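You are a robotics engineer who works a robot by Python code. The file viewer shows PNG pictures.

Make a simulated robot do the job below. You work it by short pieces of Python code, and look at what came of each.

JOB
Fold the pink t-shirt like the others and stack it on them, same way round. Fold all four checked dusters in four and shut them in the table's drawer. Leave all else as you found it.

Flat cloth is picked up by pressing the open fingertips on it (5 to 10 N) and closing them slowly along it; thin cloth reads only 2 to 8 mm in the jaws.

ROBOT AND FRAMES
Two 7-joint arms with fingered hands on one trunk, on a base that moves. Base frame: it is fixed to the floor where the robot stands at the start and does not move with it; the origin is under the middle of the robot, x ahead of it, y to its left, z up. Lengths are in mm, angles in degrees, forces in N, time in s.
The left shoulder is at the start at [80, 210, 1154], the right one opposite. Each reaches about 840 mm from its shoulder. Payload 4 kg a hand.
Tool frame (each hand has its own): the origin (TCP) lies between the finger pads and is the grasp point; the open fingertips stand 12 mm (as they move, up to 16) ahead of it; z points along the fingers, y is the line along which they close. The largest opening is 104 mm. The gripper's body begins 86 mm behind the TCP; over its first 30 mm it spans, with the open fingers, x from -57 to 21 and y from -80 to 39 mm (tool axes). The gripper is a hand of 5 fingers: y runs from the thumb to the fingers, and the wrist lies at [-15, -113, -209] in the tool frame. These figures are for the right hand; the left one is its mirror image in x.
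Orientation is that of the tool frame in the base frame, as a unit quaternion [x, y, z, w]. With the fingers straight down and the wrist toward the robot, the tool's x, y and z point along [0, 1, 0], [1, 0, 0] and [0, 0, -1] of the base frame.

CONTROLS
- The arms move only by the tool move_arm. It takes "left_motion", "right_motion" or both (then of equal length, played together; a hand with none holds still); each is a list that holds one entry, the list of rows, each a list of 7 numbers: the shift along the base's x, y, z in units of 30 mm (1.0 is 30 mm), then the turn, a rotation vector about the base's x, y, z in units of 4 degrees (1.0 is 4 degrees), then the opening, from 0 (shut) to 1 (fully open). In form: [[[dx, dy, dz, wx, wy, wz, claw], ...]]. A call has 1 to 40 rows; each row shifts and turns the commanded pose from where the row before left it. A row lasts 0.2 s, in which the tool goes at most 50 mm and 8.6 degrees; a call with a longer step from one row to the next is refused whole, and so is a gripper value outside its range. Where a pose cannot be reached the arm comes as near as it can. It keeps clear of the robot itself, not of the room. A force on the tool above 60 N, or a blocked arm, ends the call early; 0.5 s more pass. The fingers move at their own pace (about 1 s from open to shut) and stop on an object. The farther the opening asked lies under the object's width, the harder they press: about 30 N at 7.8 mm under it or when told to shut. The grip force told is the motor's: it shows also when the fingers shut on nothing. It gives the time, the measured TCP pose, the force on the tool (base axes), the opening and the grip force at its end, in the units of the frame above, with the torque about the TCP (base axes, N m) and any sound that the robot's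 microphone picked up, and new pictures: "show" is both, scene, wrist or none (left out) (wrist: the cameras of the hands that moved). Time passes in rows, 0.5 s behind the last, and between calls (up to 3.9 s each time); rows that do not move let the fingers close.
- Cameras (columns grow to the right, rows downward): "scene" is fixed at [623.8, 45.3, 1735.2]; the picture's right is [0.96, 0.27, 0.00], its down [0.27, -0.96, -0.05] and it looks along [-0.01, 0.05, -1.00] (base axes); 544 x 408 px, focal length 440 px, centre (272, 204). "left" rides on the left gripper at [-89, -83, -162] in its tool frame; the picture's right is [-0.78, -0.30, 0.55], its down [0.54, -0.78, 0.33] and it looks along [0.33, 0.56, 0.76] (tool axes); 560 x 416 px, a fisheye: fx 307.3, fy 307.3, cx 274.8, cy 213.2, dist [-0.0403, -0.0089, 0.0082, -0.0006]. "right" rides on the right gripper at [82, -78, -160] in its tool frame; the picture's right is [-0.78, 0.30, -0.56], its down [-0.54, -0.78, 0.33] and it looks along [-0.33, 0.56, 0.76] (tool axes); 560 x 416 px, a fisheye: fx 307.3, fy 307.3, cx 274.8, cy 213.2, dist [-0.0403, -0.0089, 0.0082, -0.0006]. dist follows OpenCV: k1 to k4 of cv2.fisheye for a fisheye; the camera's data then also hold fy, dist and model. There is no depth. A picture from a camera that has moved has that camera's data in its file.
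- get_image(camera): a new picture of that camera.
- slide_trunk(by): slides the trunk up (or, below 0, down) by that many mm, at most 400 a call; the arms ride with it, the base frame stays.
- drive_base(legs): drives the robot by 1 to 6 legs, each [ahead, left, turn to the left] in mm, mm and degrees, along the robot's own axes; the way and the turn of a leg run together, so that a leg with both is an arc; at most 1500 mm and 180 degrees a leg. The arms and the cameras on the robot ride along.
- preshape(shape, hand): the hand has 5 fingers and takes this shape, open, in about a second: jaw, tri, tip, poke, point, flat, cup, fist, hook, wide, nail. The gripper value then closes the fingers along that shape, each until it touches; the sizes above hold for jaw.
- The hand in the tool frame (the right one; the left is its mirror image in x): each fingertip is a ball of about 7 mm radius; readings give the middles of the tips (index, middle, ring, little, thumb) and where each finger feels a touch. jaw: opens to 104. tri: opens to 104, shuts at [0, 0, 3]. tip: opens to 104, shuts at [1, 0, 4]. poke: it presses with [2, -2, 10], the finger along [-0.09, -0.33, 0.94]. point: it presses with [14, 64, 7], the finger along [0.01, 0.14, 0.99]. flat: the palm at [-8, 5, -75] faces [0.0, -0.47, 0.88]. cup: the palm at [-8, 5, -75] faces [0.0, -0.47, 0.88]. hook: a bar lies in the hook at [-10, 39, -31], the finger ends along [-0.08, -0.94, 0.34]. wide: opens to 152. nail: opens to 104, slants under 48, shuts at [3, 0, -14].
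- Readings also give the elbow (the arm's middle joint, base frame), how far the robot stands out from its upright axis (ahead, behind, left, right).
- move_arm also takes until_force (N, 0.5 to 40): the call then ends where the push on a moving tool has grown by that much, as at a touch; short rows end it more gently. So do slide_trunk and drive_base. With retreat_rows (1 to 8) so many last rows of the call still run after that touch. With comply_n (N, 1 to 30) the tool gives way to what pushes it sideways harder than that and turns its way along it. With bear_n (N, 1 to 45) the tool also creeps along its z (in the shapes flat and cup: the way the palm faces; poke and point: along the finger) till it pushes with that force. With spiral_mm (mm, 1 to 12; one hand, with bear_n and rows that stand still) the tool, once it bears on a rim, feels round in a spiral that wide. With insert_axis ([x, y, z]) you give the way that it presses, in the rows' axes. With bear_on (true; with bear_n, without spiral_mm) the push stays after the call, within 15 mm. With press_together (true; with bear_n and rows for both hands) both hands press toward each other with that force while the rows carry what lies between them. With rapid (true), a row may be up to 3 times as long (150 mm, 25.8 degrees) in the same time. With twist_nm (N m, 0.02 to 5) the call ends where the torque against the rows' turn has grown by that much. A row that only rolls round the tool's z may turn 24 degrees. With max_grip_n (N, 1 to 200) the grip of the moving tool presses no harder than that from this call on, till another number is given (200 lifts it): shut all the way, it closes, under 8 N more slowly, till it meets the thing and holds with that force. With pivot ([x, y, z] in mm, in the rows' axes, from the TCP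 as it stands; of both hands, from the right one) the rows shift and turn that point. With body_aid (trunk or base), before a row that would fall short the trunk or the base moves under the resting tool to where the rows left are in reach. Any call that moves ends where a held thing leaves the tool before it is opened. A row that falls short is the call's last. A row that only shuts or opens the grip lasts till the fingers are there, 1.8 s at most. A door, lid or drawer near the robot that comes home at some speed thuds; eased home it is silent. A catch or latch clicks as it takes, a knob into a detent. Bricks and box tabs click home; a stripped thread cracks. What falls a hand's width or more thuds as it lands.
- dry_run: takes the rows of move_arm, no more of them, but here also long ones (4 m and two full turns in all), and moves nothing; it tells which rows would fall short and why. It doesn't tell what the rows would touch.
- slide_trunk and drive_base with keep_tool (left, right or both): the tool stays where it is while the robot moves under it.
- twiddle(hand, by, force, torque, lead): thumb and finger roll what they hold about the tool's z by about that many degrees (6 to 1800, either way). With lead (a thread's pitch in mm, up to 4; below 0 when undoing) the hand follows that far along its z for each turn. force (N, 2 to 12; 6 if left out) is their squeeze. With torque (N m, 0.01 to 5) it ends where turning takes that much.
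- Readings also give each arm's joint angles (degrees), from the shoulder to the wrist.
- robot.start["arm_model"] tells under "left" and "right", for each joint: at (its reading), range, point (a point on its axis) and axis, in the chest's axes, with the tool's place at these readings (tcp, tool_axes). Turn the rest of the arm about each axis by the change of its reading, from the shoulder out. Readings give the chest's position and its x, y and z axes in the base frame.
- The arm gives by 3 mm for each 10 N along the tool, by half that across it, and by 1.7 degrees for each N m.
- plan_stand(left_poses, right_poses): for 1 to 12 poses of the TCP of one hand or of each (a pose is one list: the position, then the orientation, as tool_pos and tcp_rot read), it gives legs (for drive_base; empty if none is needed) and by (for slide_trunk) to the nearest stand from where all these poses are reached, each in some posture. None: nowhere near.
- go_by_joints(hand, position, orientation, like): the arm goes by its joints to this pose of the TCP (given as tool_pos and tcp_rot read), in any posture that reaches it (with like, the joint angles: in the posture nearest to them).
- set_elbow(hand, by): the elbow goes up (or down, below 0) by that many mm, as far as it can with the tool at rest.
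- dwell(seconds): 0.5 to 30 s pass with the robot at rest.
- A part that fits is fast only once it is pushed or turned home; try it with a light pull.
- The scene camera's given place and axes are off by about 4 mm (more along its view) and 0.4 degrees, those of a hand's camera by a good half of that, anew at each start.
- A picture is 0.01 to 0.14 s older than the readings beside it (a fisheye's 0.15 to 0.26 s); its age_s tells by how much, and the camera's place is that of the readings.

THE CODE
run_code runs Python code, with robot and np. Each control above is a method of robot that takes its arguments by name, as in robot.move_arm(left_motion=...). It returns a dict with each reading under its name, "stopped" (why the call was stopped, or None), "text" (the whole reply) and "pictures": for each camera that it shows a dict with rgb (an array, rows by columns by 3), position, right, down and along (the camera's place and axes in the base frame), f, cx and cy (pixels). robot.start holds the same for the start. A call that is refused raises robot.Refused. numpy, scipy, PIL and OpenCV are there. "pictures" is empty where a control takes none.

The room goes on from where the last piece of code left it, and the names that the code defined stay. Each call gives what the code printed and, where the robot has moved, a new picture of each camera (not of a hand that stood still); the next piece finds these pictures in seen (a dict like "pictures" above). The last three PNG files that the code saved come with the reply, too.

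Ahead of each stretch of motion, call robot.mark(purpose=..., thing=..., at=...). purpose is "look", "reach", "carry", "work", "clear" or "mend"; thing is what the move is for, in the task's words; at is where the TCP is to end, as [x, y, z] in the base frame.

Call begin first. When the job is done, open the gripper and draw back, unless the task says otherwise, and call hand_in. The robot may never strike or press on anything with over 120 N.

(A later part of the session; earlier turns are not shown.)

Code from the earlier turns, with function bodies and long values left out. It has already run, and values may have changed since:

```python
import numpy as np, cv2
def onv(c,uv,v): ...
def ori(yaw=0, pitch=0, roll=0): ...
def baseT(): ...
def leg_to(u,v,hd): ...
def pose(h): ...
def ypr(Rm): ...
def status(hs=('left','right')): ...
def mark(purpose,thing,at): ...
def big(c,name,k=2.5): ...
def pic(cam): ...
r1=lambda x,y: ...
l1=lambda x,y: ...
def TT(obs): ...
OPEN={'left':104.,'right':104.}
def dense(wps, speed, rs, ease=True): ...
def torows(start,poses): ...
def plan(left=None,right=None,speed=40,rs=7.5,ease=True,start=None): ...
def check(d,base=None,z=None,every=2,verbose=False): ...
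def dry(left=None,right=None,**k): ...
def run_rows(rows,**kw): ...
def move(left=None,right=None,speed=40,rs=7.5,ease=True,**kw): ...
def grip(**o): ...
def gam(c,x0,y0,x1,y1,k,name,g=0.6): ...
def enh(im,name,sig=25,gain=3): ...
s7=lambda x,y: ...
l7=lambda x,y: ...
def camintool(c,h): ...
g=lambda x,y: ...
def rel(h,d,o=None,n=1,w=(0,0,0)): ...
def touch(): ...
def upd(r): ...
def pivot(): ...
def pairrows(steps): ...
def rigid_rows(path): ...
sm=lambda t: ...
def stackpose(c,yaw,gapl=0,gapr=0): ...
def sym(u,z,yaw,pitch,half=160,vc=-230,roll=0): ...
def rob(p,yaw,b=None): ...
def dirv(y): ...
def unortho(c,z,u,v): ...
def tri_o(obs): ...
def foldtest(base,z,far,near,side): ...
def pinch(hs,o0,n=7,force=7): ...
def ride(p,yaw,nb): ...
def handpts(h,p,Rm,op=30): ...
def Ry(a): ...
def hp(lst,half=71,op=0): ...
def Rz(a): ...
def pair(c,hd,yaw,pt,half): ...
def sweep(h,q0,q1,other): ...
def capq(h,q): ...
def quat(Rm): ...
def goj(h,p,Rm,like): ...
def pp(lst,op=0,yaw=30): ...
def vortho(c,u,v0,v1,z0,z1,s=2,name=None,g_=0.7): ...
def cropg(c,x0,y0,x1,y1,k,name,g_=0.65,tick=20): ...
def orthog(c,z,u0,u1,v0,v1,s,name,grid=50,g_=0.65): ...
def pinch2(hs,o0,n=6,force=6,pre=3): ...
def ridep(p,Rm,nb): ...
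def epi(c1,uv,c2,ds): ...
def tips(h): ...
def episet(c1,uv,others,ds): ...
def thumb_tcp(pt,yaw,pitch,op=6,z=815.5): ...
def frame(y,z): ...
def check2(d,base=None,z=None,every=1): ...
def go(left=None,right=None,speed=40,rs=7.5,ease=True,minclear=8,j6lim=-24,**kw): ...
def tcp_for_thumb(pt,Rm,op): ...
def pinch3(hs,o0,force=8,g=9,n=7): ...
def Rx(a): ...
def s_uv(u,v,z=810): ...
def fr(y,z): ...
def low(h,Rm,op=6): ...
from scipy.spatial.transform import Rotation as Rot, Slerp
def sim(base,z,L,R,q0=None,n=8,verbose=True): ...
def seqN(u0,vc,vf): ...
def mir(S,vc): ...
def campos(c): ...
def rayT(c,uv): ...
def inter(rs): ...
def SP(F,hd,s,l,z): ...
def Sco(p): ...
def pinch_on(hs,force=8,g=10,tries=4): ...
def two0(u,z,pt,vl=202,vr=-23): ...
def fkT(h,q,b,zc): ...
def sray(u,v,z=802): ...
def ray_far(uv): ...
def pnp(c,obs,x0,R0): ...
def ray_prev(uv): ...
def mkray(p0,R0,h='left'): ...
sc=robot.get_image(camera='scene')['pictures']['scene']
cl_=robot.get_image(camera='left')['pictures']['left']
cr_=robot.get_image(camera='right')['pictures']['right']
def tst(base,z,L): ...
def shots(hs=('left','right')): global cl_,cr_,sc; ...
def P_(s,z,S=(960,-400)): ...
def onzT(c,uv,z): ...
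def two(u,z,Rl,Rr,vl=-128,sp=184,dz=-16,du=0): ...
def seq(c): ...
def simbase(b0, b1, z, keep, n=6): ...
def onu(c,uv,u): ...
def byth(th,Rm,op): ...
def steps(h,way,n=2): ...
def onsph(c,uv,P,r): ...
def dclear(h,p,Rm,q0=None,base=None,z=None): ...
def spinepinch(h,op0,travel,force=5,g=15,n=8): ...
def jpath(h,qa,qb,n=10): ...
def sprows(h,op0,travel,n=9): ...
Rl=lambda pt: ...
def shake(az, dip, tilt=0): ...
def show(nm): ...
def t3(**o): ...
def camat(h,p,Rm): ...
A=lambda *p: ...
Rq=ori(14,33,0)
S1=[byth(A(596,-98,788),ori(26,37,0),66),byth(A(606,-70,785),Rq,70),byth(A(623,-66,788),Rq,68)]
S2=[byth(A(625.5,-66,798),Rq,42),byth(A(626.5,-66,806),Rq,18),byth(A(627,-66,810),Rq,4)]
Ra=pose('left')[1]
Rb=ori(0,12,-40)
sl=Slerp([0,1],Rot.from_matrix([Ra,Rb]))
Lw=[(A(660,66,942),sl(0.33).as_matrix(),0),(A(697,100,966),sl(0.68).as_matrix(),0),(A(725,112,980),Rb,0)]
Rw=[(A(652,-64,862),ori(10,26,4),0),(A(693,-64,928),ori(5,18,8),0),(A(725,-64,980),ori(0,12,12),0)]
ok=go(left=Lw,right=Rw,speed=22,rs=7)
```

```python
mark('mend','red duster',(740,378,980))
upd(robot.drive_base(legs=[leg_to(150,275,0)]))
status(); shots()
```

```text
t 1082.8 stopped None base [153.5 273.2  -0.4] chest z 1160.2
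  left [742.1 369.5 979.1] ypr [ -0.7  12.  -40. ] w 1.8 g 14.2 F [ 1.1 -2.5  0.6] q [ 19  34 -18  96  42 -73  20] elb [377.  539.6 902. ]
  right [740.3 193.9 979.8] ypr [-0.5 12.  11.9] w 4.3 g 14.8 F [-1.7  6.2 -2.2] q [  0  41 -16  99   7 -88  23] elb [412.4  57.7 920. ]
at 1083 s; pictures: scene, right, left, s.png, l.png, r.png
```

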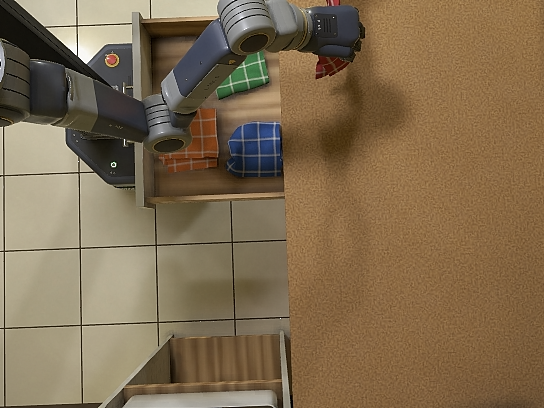

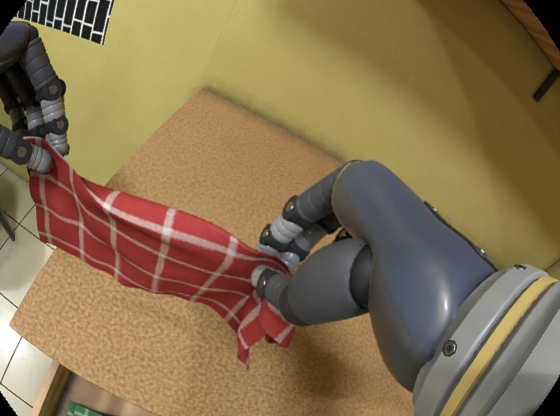

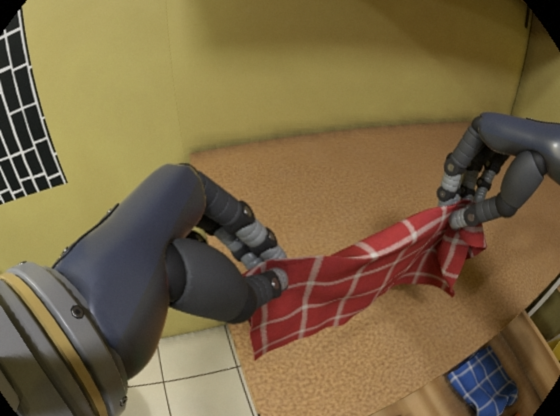

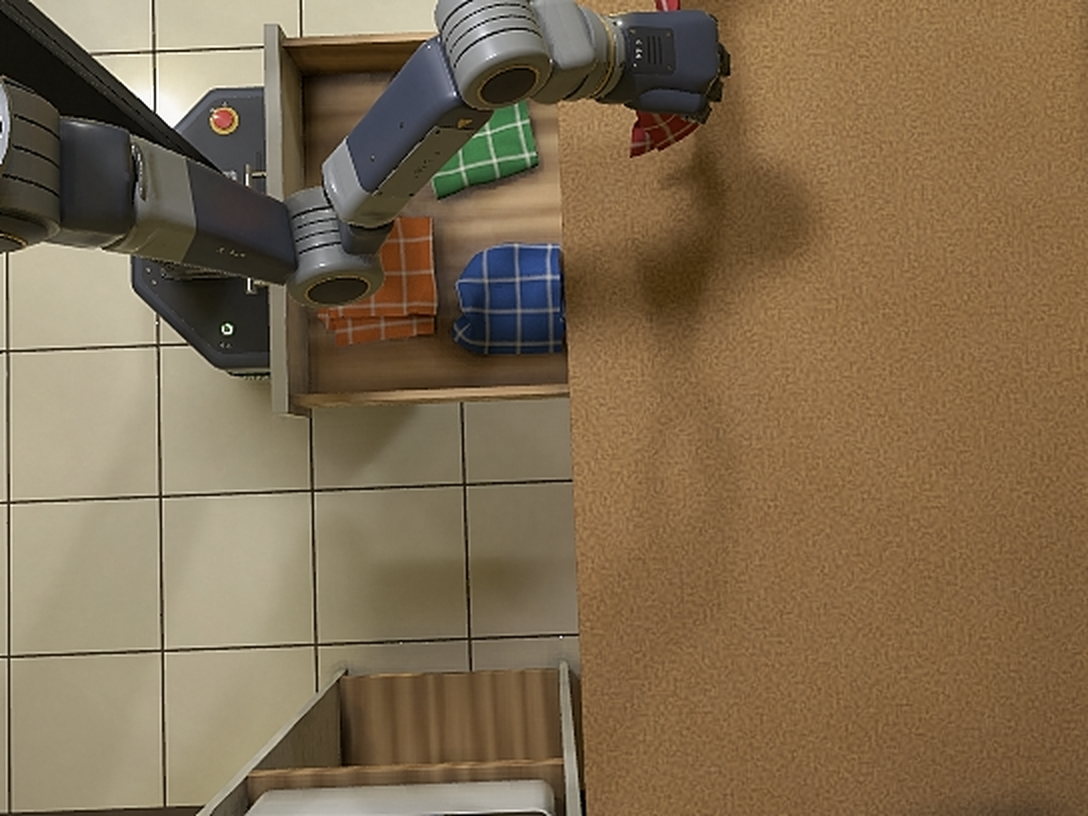

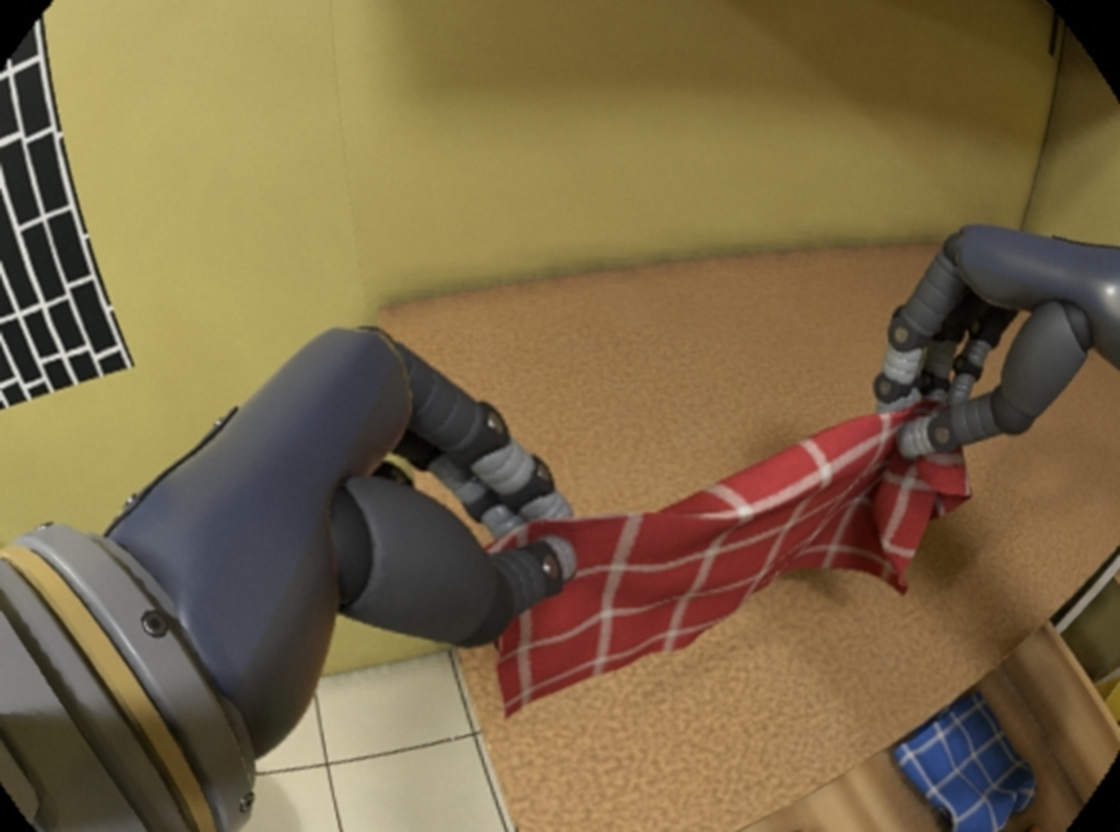

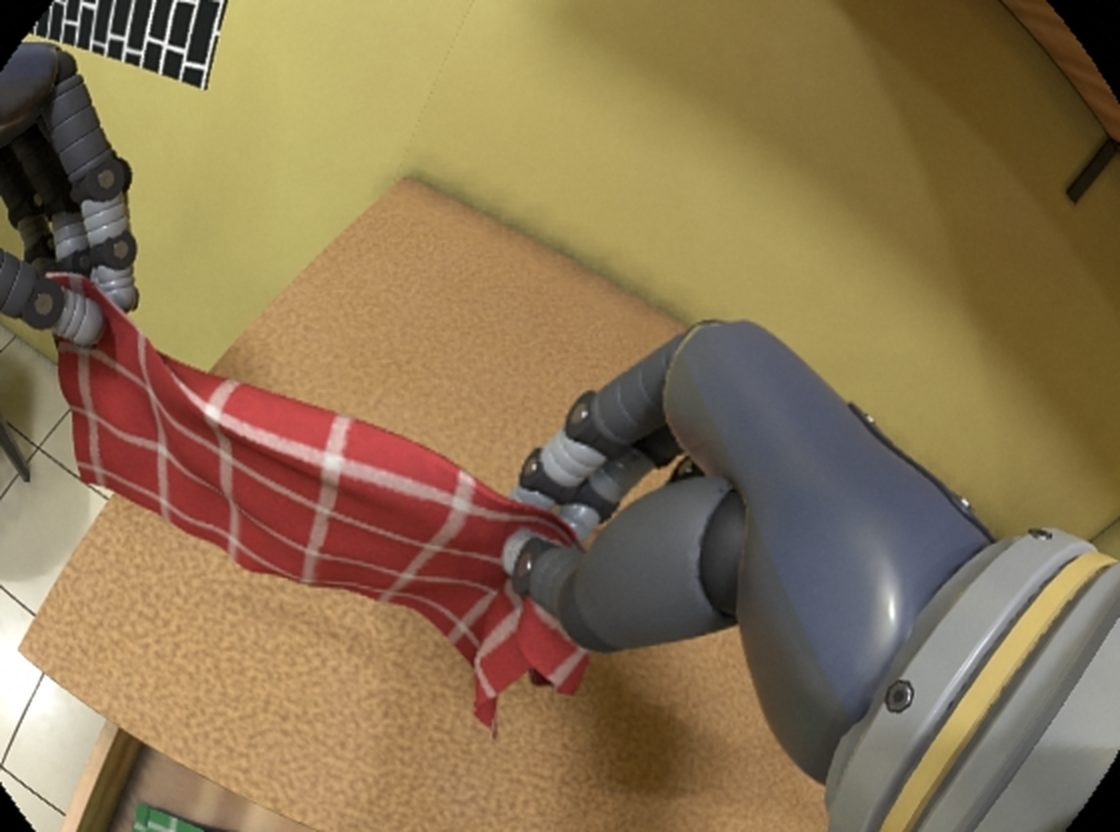

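```python
for uv in ((9.5,325),(30,282),(52,252),(110,180),(203,89)): print('r',onzT(cr_,uv,799))
for uv in ((229,327),(243,372),(258,414),(189,156)): print('l',onzT(cl_,uv,799))
for uv in ((55,361),(100,389)): print('front',onzT(cr_,uv,799))
print('L corner',t3(r=(40,242),l=(254,359)))
cropg(cl_,205,300,305,416,8,'a.png',tick=10)
```

```text
r [639.3 399.6 799. ]
r [698.2 404.4 799. ]
r [746.7 401.8 799. ]
r [885.7 399.5 799. ]
r [1229.8  396.8  799. ]
l [803.1 401.2 799. ]
l [740.2 401.1 799. ]
l [685.8 400.5 799. ]
l [1225.1  400.1  799. ]
front [637.1 332.5 799. ]
front [636.2 276.7 799. ]
L corner (array([726.2, 388.6, 864.8]), [1.3, 1.3])
at 1083 s; pictures: a.png
```

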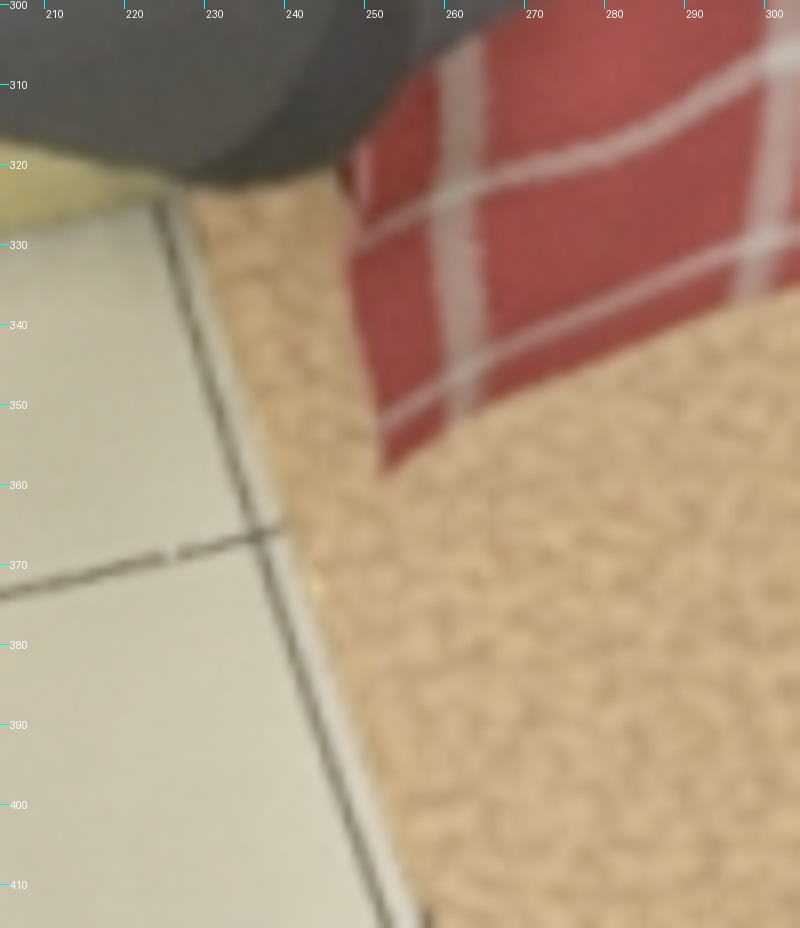

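```python
prof=[(778,392,965),(800,401,932),(778,402,900),(731,402,862),(685,402,835),(651,402,822),(633,402,819)]
Ra=ori(0,14,-40); Rb=ori(-38,36,0); sl=Slerp([0,1],Rot.from_matrix([Ra,Rb]))
fs_=[0,0.1,0.25,0.5,0.8,0.95,1]
Lw=[(A(*p),sl(f).as_matrix(),0) for p,f in zip(prof,fs_)]
Rw=[(A(p[0]-2,p[1]-176,p[2]-2),ori(y,pt,r_),0) for p,y,pt,r_ in zip(prof,(14,24,25,25,24,23,22),(15,19,23,27,29,29,29),(8,4,2,0,0,0,0))]
print(low('left',Rb),low('right',Rw[-1][1]))
mark('mend','red duster',Lw[-1][0])
ok=go(left=Lw,right=Rw,speed=20,rs=6,j6lim=-20)
status(); shots()
orthog(sc,803,560,820,130,390,4,'a.png')
```

```text
[-4, -4, -1, 11, -15, 40, 41, 42, 46, 79, 79, 37, 37] [-6, -6, -2, 11, -14, 40, 40, 41, 47, 82, 82, 51, 51]
rows 16 clear (123, ('cam', 'cam'), 0) j6max {'left': -55, 'right': -36} err 0 shelf top 0 umax 845 vmin -17 zlow 828 {'left': [32, -5, -16, 102, 64, -59, -70], 'right': [5, -8, -22, 109, 7, -36, -11]}
  >> left joints allow a turn about the tool's z of: [280.0, -140.0] | right joints allow a turn about the tool's z of: [120.0, -290.0] | stops so far: 1
t 1086.5 stopped None base [153.6 273.2  -0.4] chest z 1160.3
  left [632.7 400.8 819.5] ypr [-38.1  36.    0.2] w 1.8 g 14.9 F [ 4.3 -4.1  0.6] q [ 32  -6 -16 103  63 -58 -70] elb [187.5 462.8 864. ]
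  right [630.9 225.5 817.4] ypr [22.1 29.   0.1] w 4.6 g 15.2 F [-0.   6.8 -0.5] q [  5  -8 -21 109   9 -36 -13] elb [168.5  63.5 866. ]
at 1086 s; pictures: scene, right, left, l.png, r.png, a.png
```

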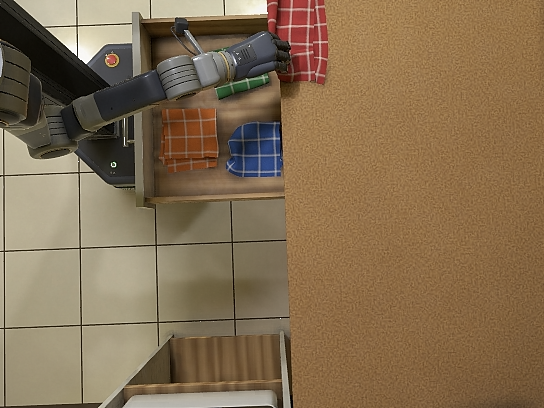

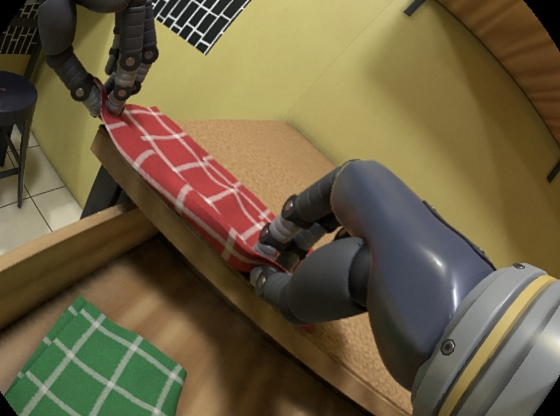

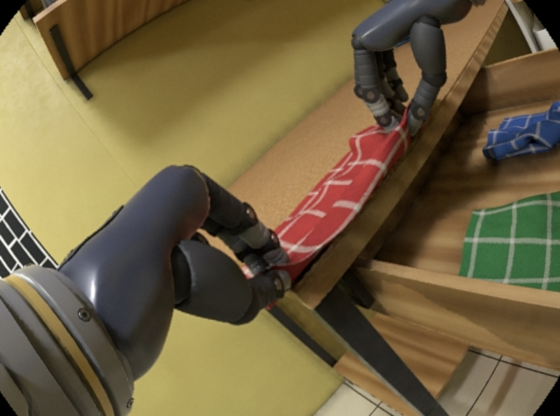

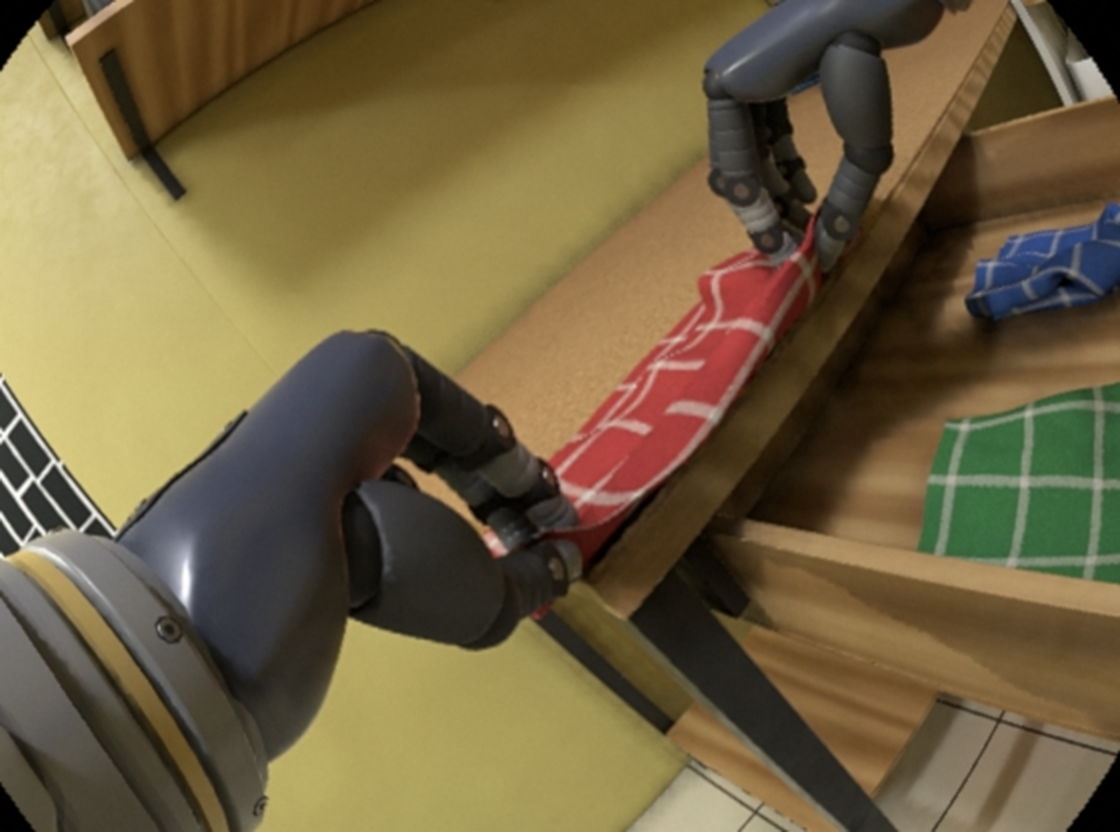

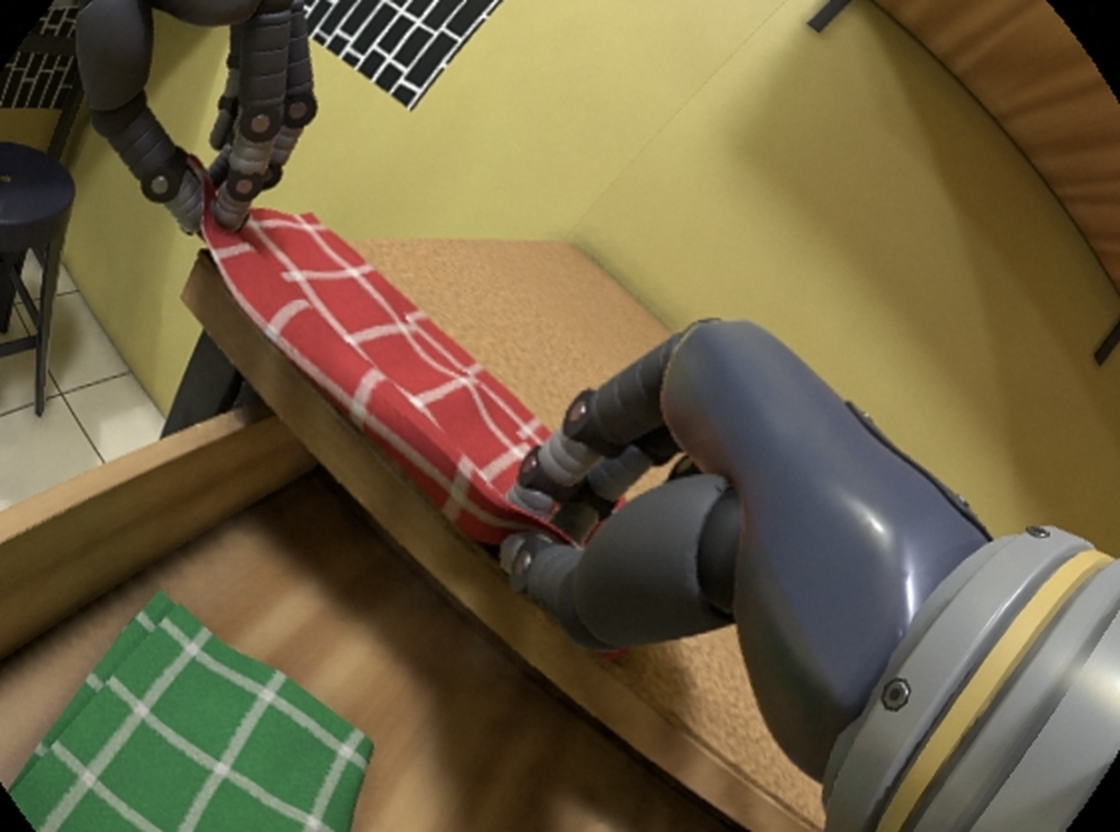

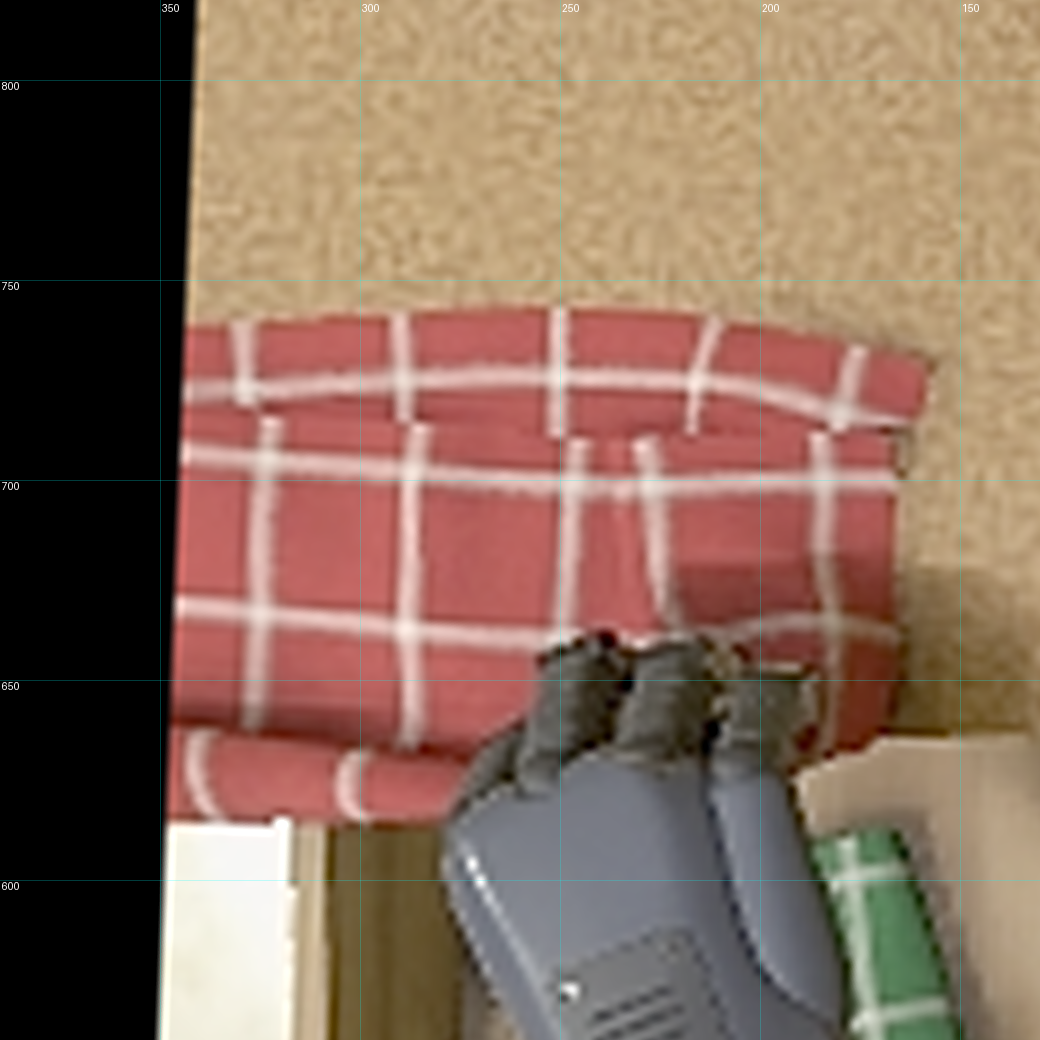

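```python
RL_=ori(-38,36,0); RR_=ori(22,29,0)
mark('clear','red duster',(590,205,875))
rl=steps('left',[((633,401,816),RL_,0),((633,401,816),RL_,24)],2)
rr=steps('right',[((631,225,814),RR_,0),((631,225,814),RR_,26)],2)
rl+= [[0,0,0,0,0,0,rl[-1][6]]]; rr+=[[0,0,0,0,0,0,rr[-1][6]]]
upd(robot.move_arm(left_motion=[rl],right_motion=[rr],show='none')); OPEN['left']=24; OPEN['right']=26
ok=go(left=[((610,422,824),ori(-40,36,0),30),((622,470,850),ori(-60,38,0),44),((662,480,845),ori(-78,40,0),56)],right=[((607,215,822),ori(22,28,0),28),((590,200,855),ori(22,22,0),26),((590,185,890),ori(22,16,0),20)],speed=25,j6lim=-20)
status(); shots()
orthog(sc,803,560,820,130,390,4,'a.png')
```

```text
rows 8 clear (146, ('fing', 'fing'), 0) j6max {'left': -62, 'right': -37} err 0 shelf top 0 umax 715 vmin -5 zlow 828 {'left': [35, 35, -11, 57, 83, -103, -91], 'right': [6, 2, -19, 125, 8, -75, -7]}
  >> left joints allow a turn about the tool's z of: [90.0, -170.0] | right joints allow a turn about the tool's z of: [80.0, -230.0] | stops so far: 1
t 1091.3 stopped None base [153.5 273.3  -0.4] chest z 1160.1
  left [662.2 479.2 845.2] ypr [-77.8  40.   -0.2] w 54.0 g 0.1 F [ 3.  -2.2  0.3] q [  35   34  -12   59   84 -103  -90] elb [356.7 574.5 901. ]
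  right [589.4 185.2 890.1] ypr [21.8 16.1 -0.2] w 21.1 g 0.1 F [-0.6  4.2 -2.4] q [  6   1 -19 127   8 -75  -7] elb [218.5  59.  860. ]
at 1091 s; pictures: scene, right, left, l.png, r.png, a.png
```

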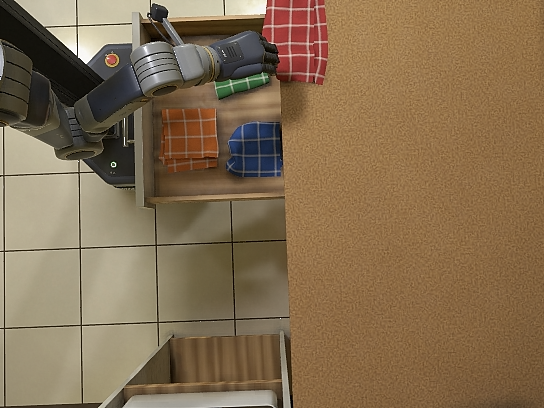

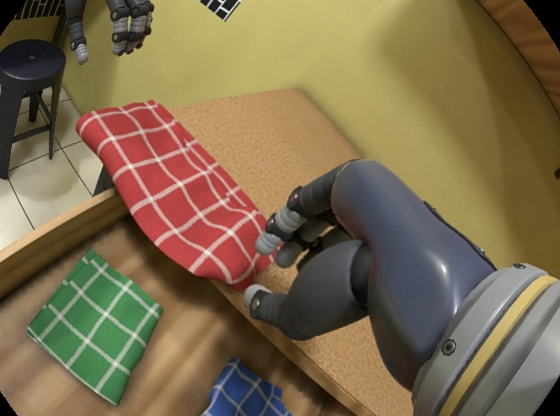

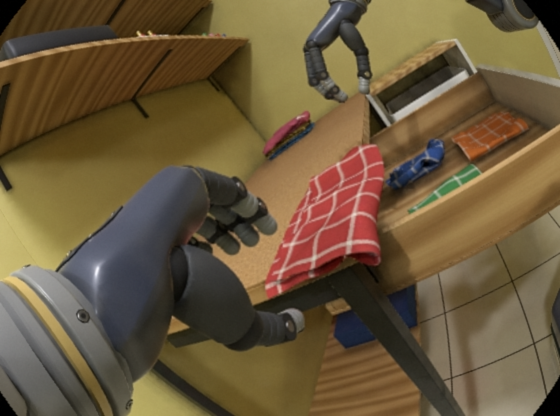

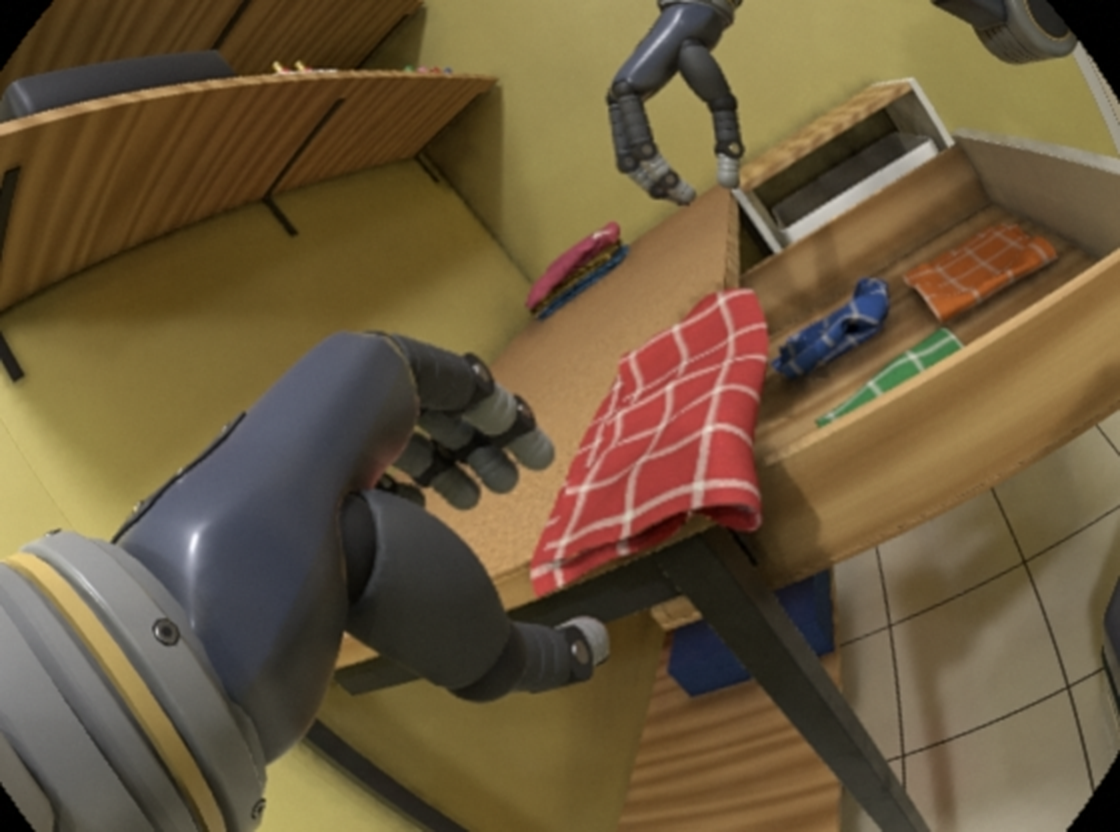

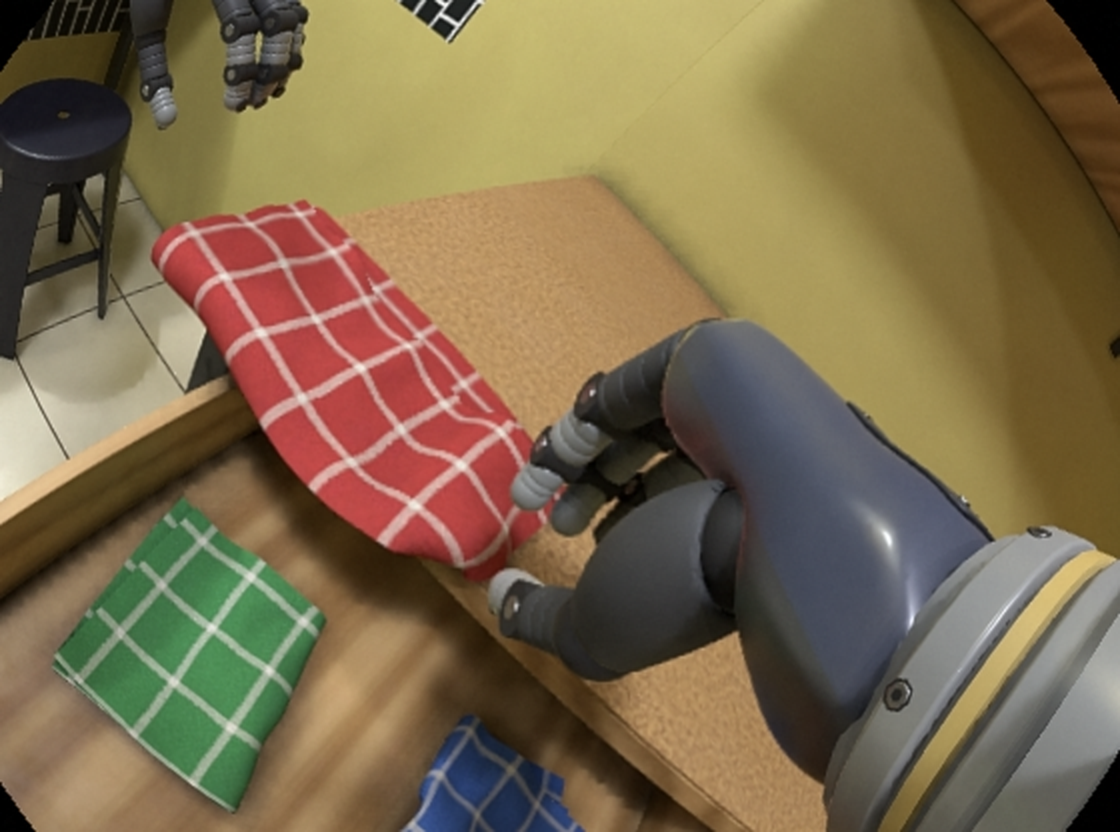

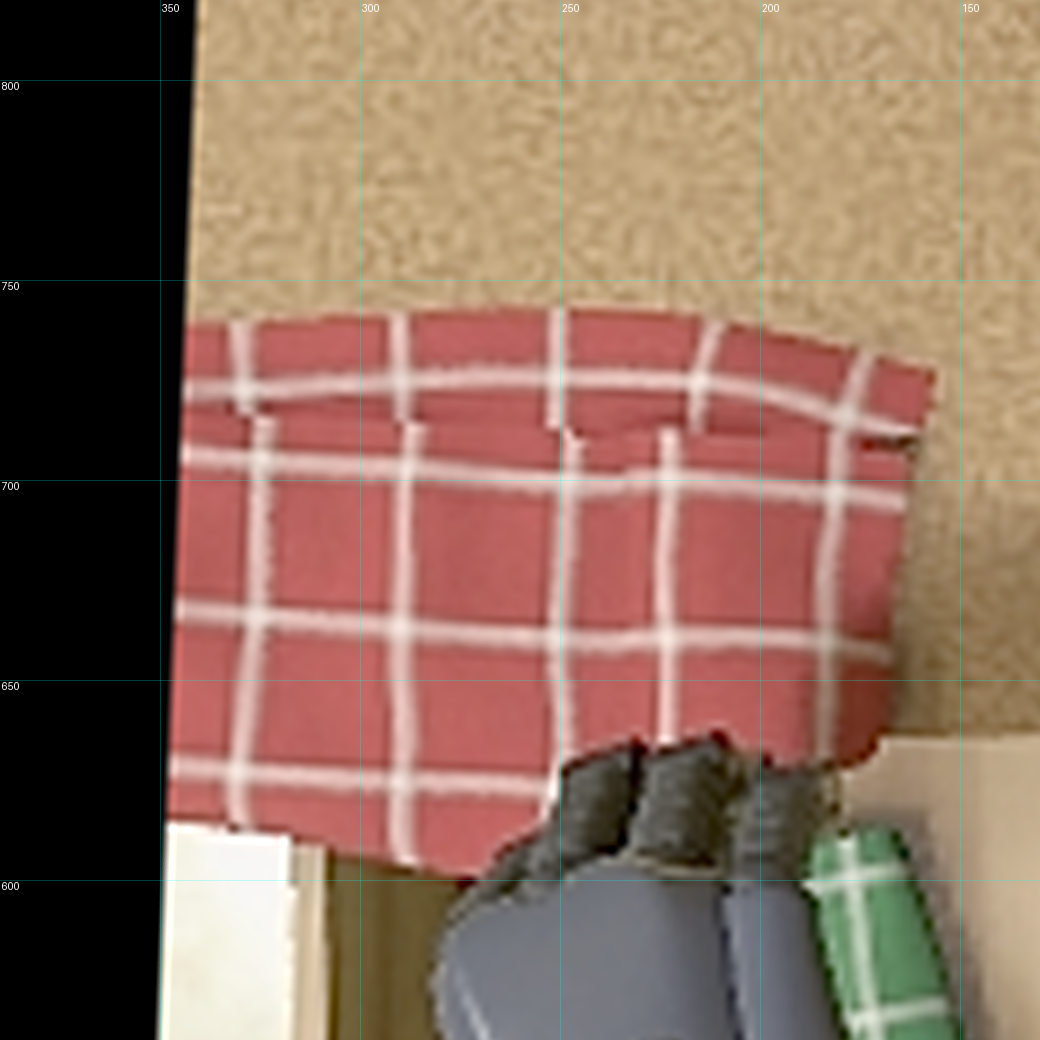

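```python
cropg(cl_,250,215,400,315,8,'a.png',tick=10)
cropg(cr_,150,170,310,310,7,'b.png',tick=10)
cropg(cr_,65,85,205,205,8,'c.png',tick=10)
```

```text
at 1091 s; pictures: a.png, b.png, c.png
```

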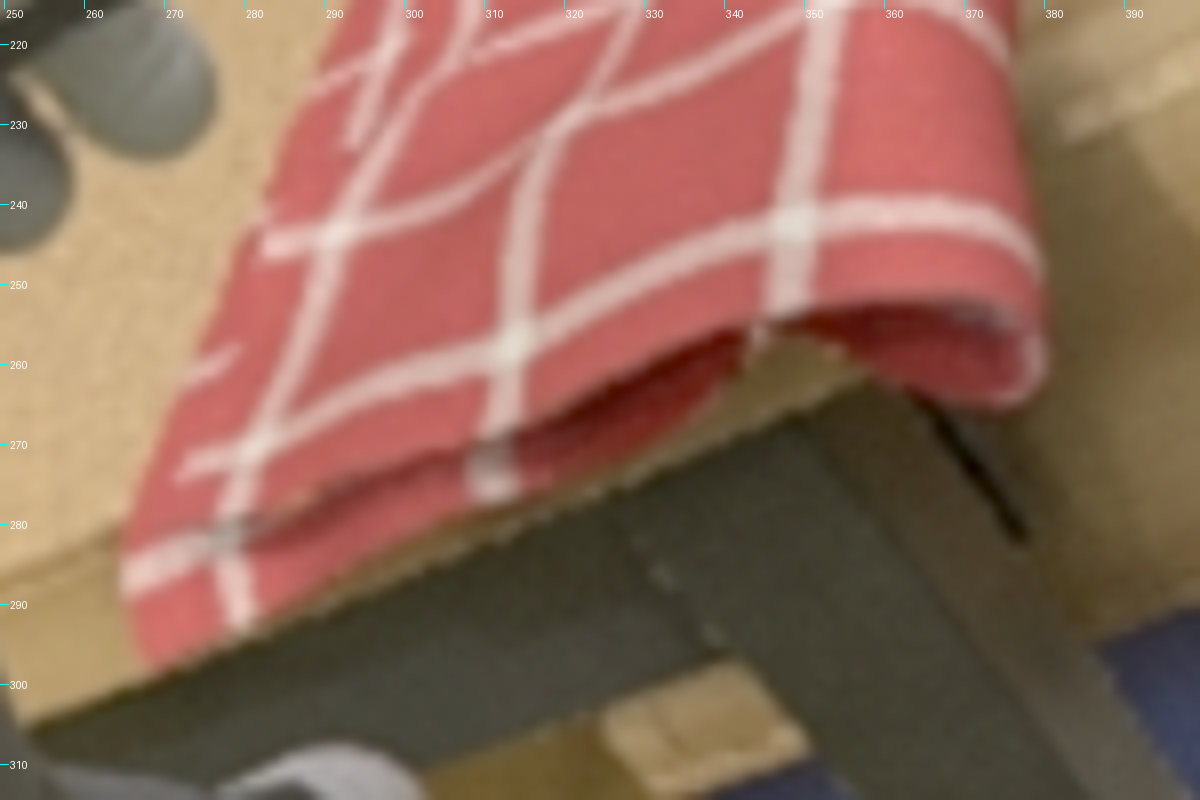

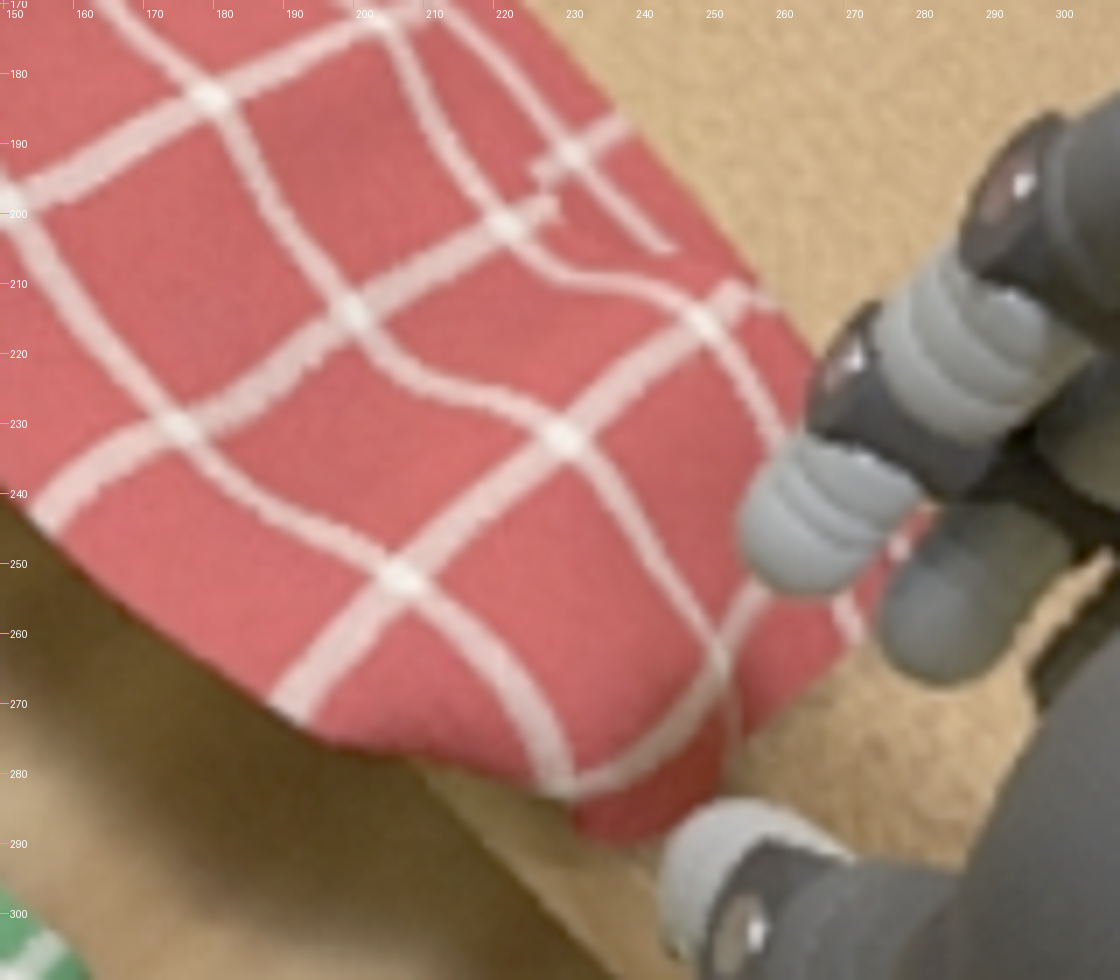

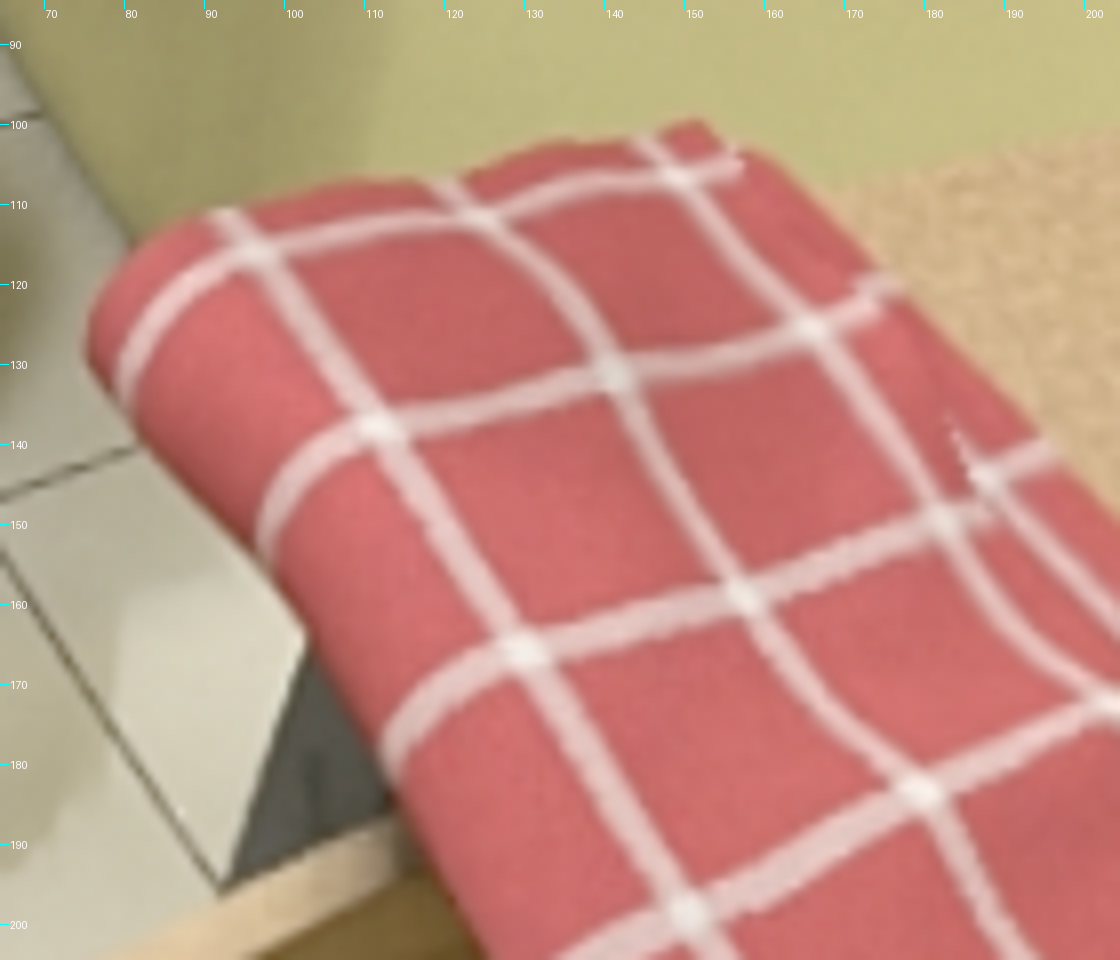

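```python
print('s3t7',t3(l=(349,243),r=(97,116)),'s2t7',t3(l=(313,258),r=(124,112)),'s1t7',t3(l=(281,271),r=(149,106.5)))
print('edge s3',t3(l=(347,253),r=(92,110)),'edge s2',t3(l=(312,269),r=(119,106.5)),'edge s1',t3(l=(278,279),r=(144,101.5)))
for v in (412,418,424): print(v,onv(cl_,(311,277),v) if False else '', [np.round(o+d*(v-o[1])/d[1]) for o,d in (rayT(cl_,(311,277)),rayT(cl_,(279,293)),rayT(cl_,(268,299)),rayT(cl_,(379,260)))])
print('table edge',[np.round(onzT(cl_,uv,799)) for uv in ((250,287),(263,281))])
orthog(cr_,806,570,790,140,450,3.5,'a.png')
print('s3t2',t3(r=(207,252),s=(278,52)) , 's2t2', t3(r=(230,232),s=(291,54)))
cropg(sc,250,0,345,95,10,'b.png',tick=10)
```

```text
s3t7 (array([635.3, 412.1, 803.4]), [0.2, 0.2]) s2t7 (array([673.9, 408.3, 802.8]), [0.6, 0.6]) s1t7 (array([713.1, 406.4, 803.7]), [0.4, 0.4])
edge s3 (array([636.1, 424.5, 802.1]), [0.3, 0.3]) edge s2 (array([674.6, 420.8, 800.2]), [0.0, 0.0]) edge s1 (array([713.3, 417.7, 802.8]), [0.6, 0.6])
412  [array([687., 412., 788.]), array([730., 412., 785.]), array([747., 412., 783.]), array([622., 412., 775.])]
418  [array([683., 418., 791.]), array([724., 418., 788.]), array([741., 418., 786.]), array([619., 418., 779.])]
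424  [array([679., 424., 795.]), array([719., 424., 792.]), array([735., 424., 790.]), array([617., 424., 783.])]
table edge [array([765., 402., 799.]), array([745., 401., 799.])]
s3t2 (array([633.7, 225.8, 808.4]), [2.9, 2.9]) s2t2 (array([662.7, 221.6, 816.4]), [1.5, 1.5])
at 1091 s; pictures: a.png, b.png
```

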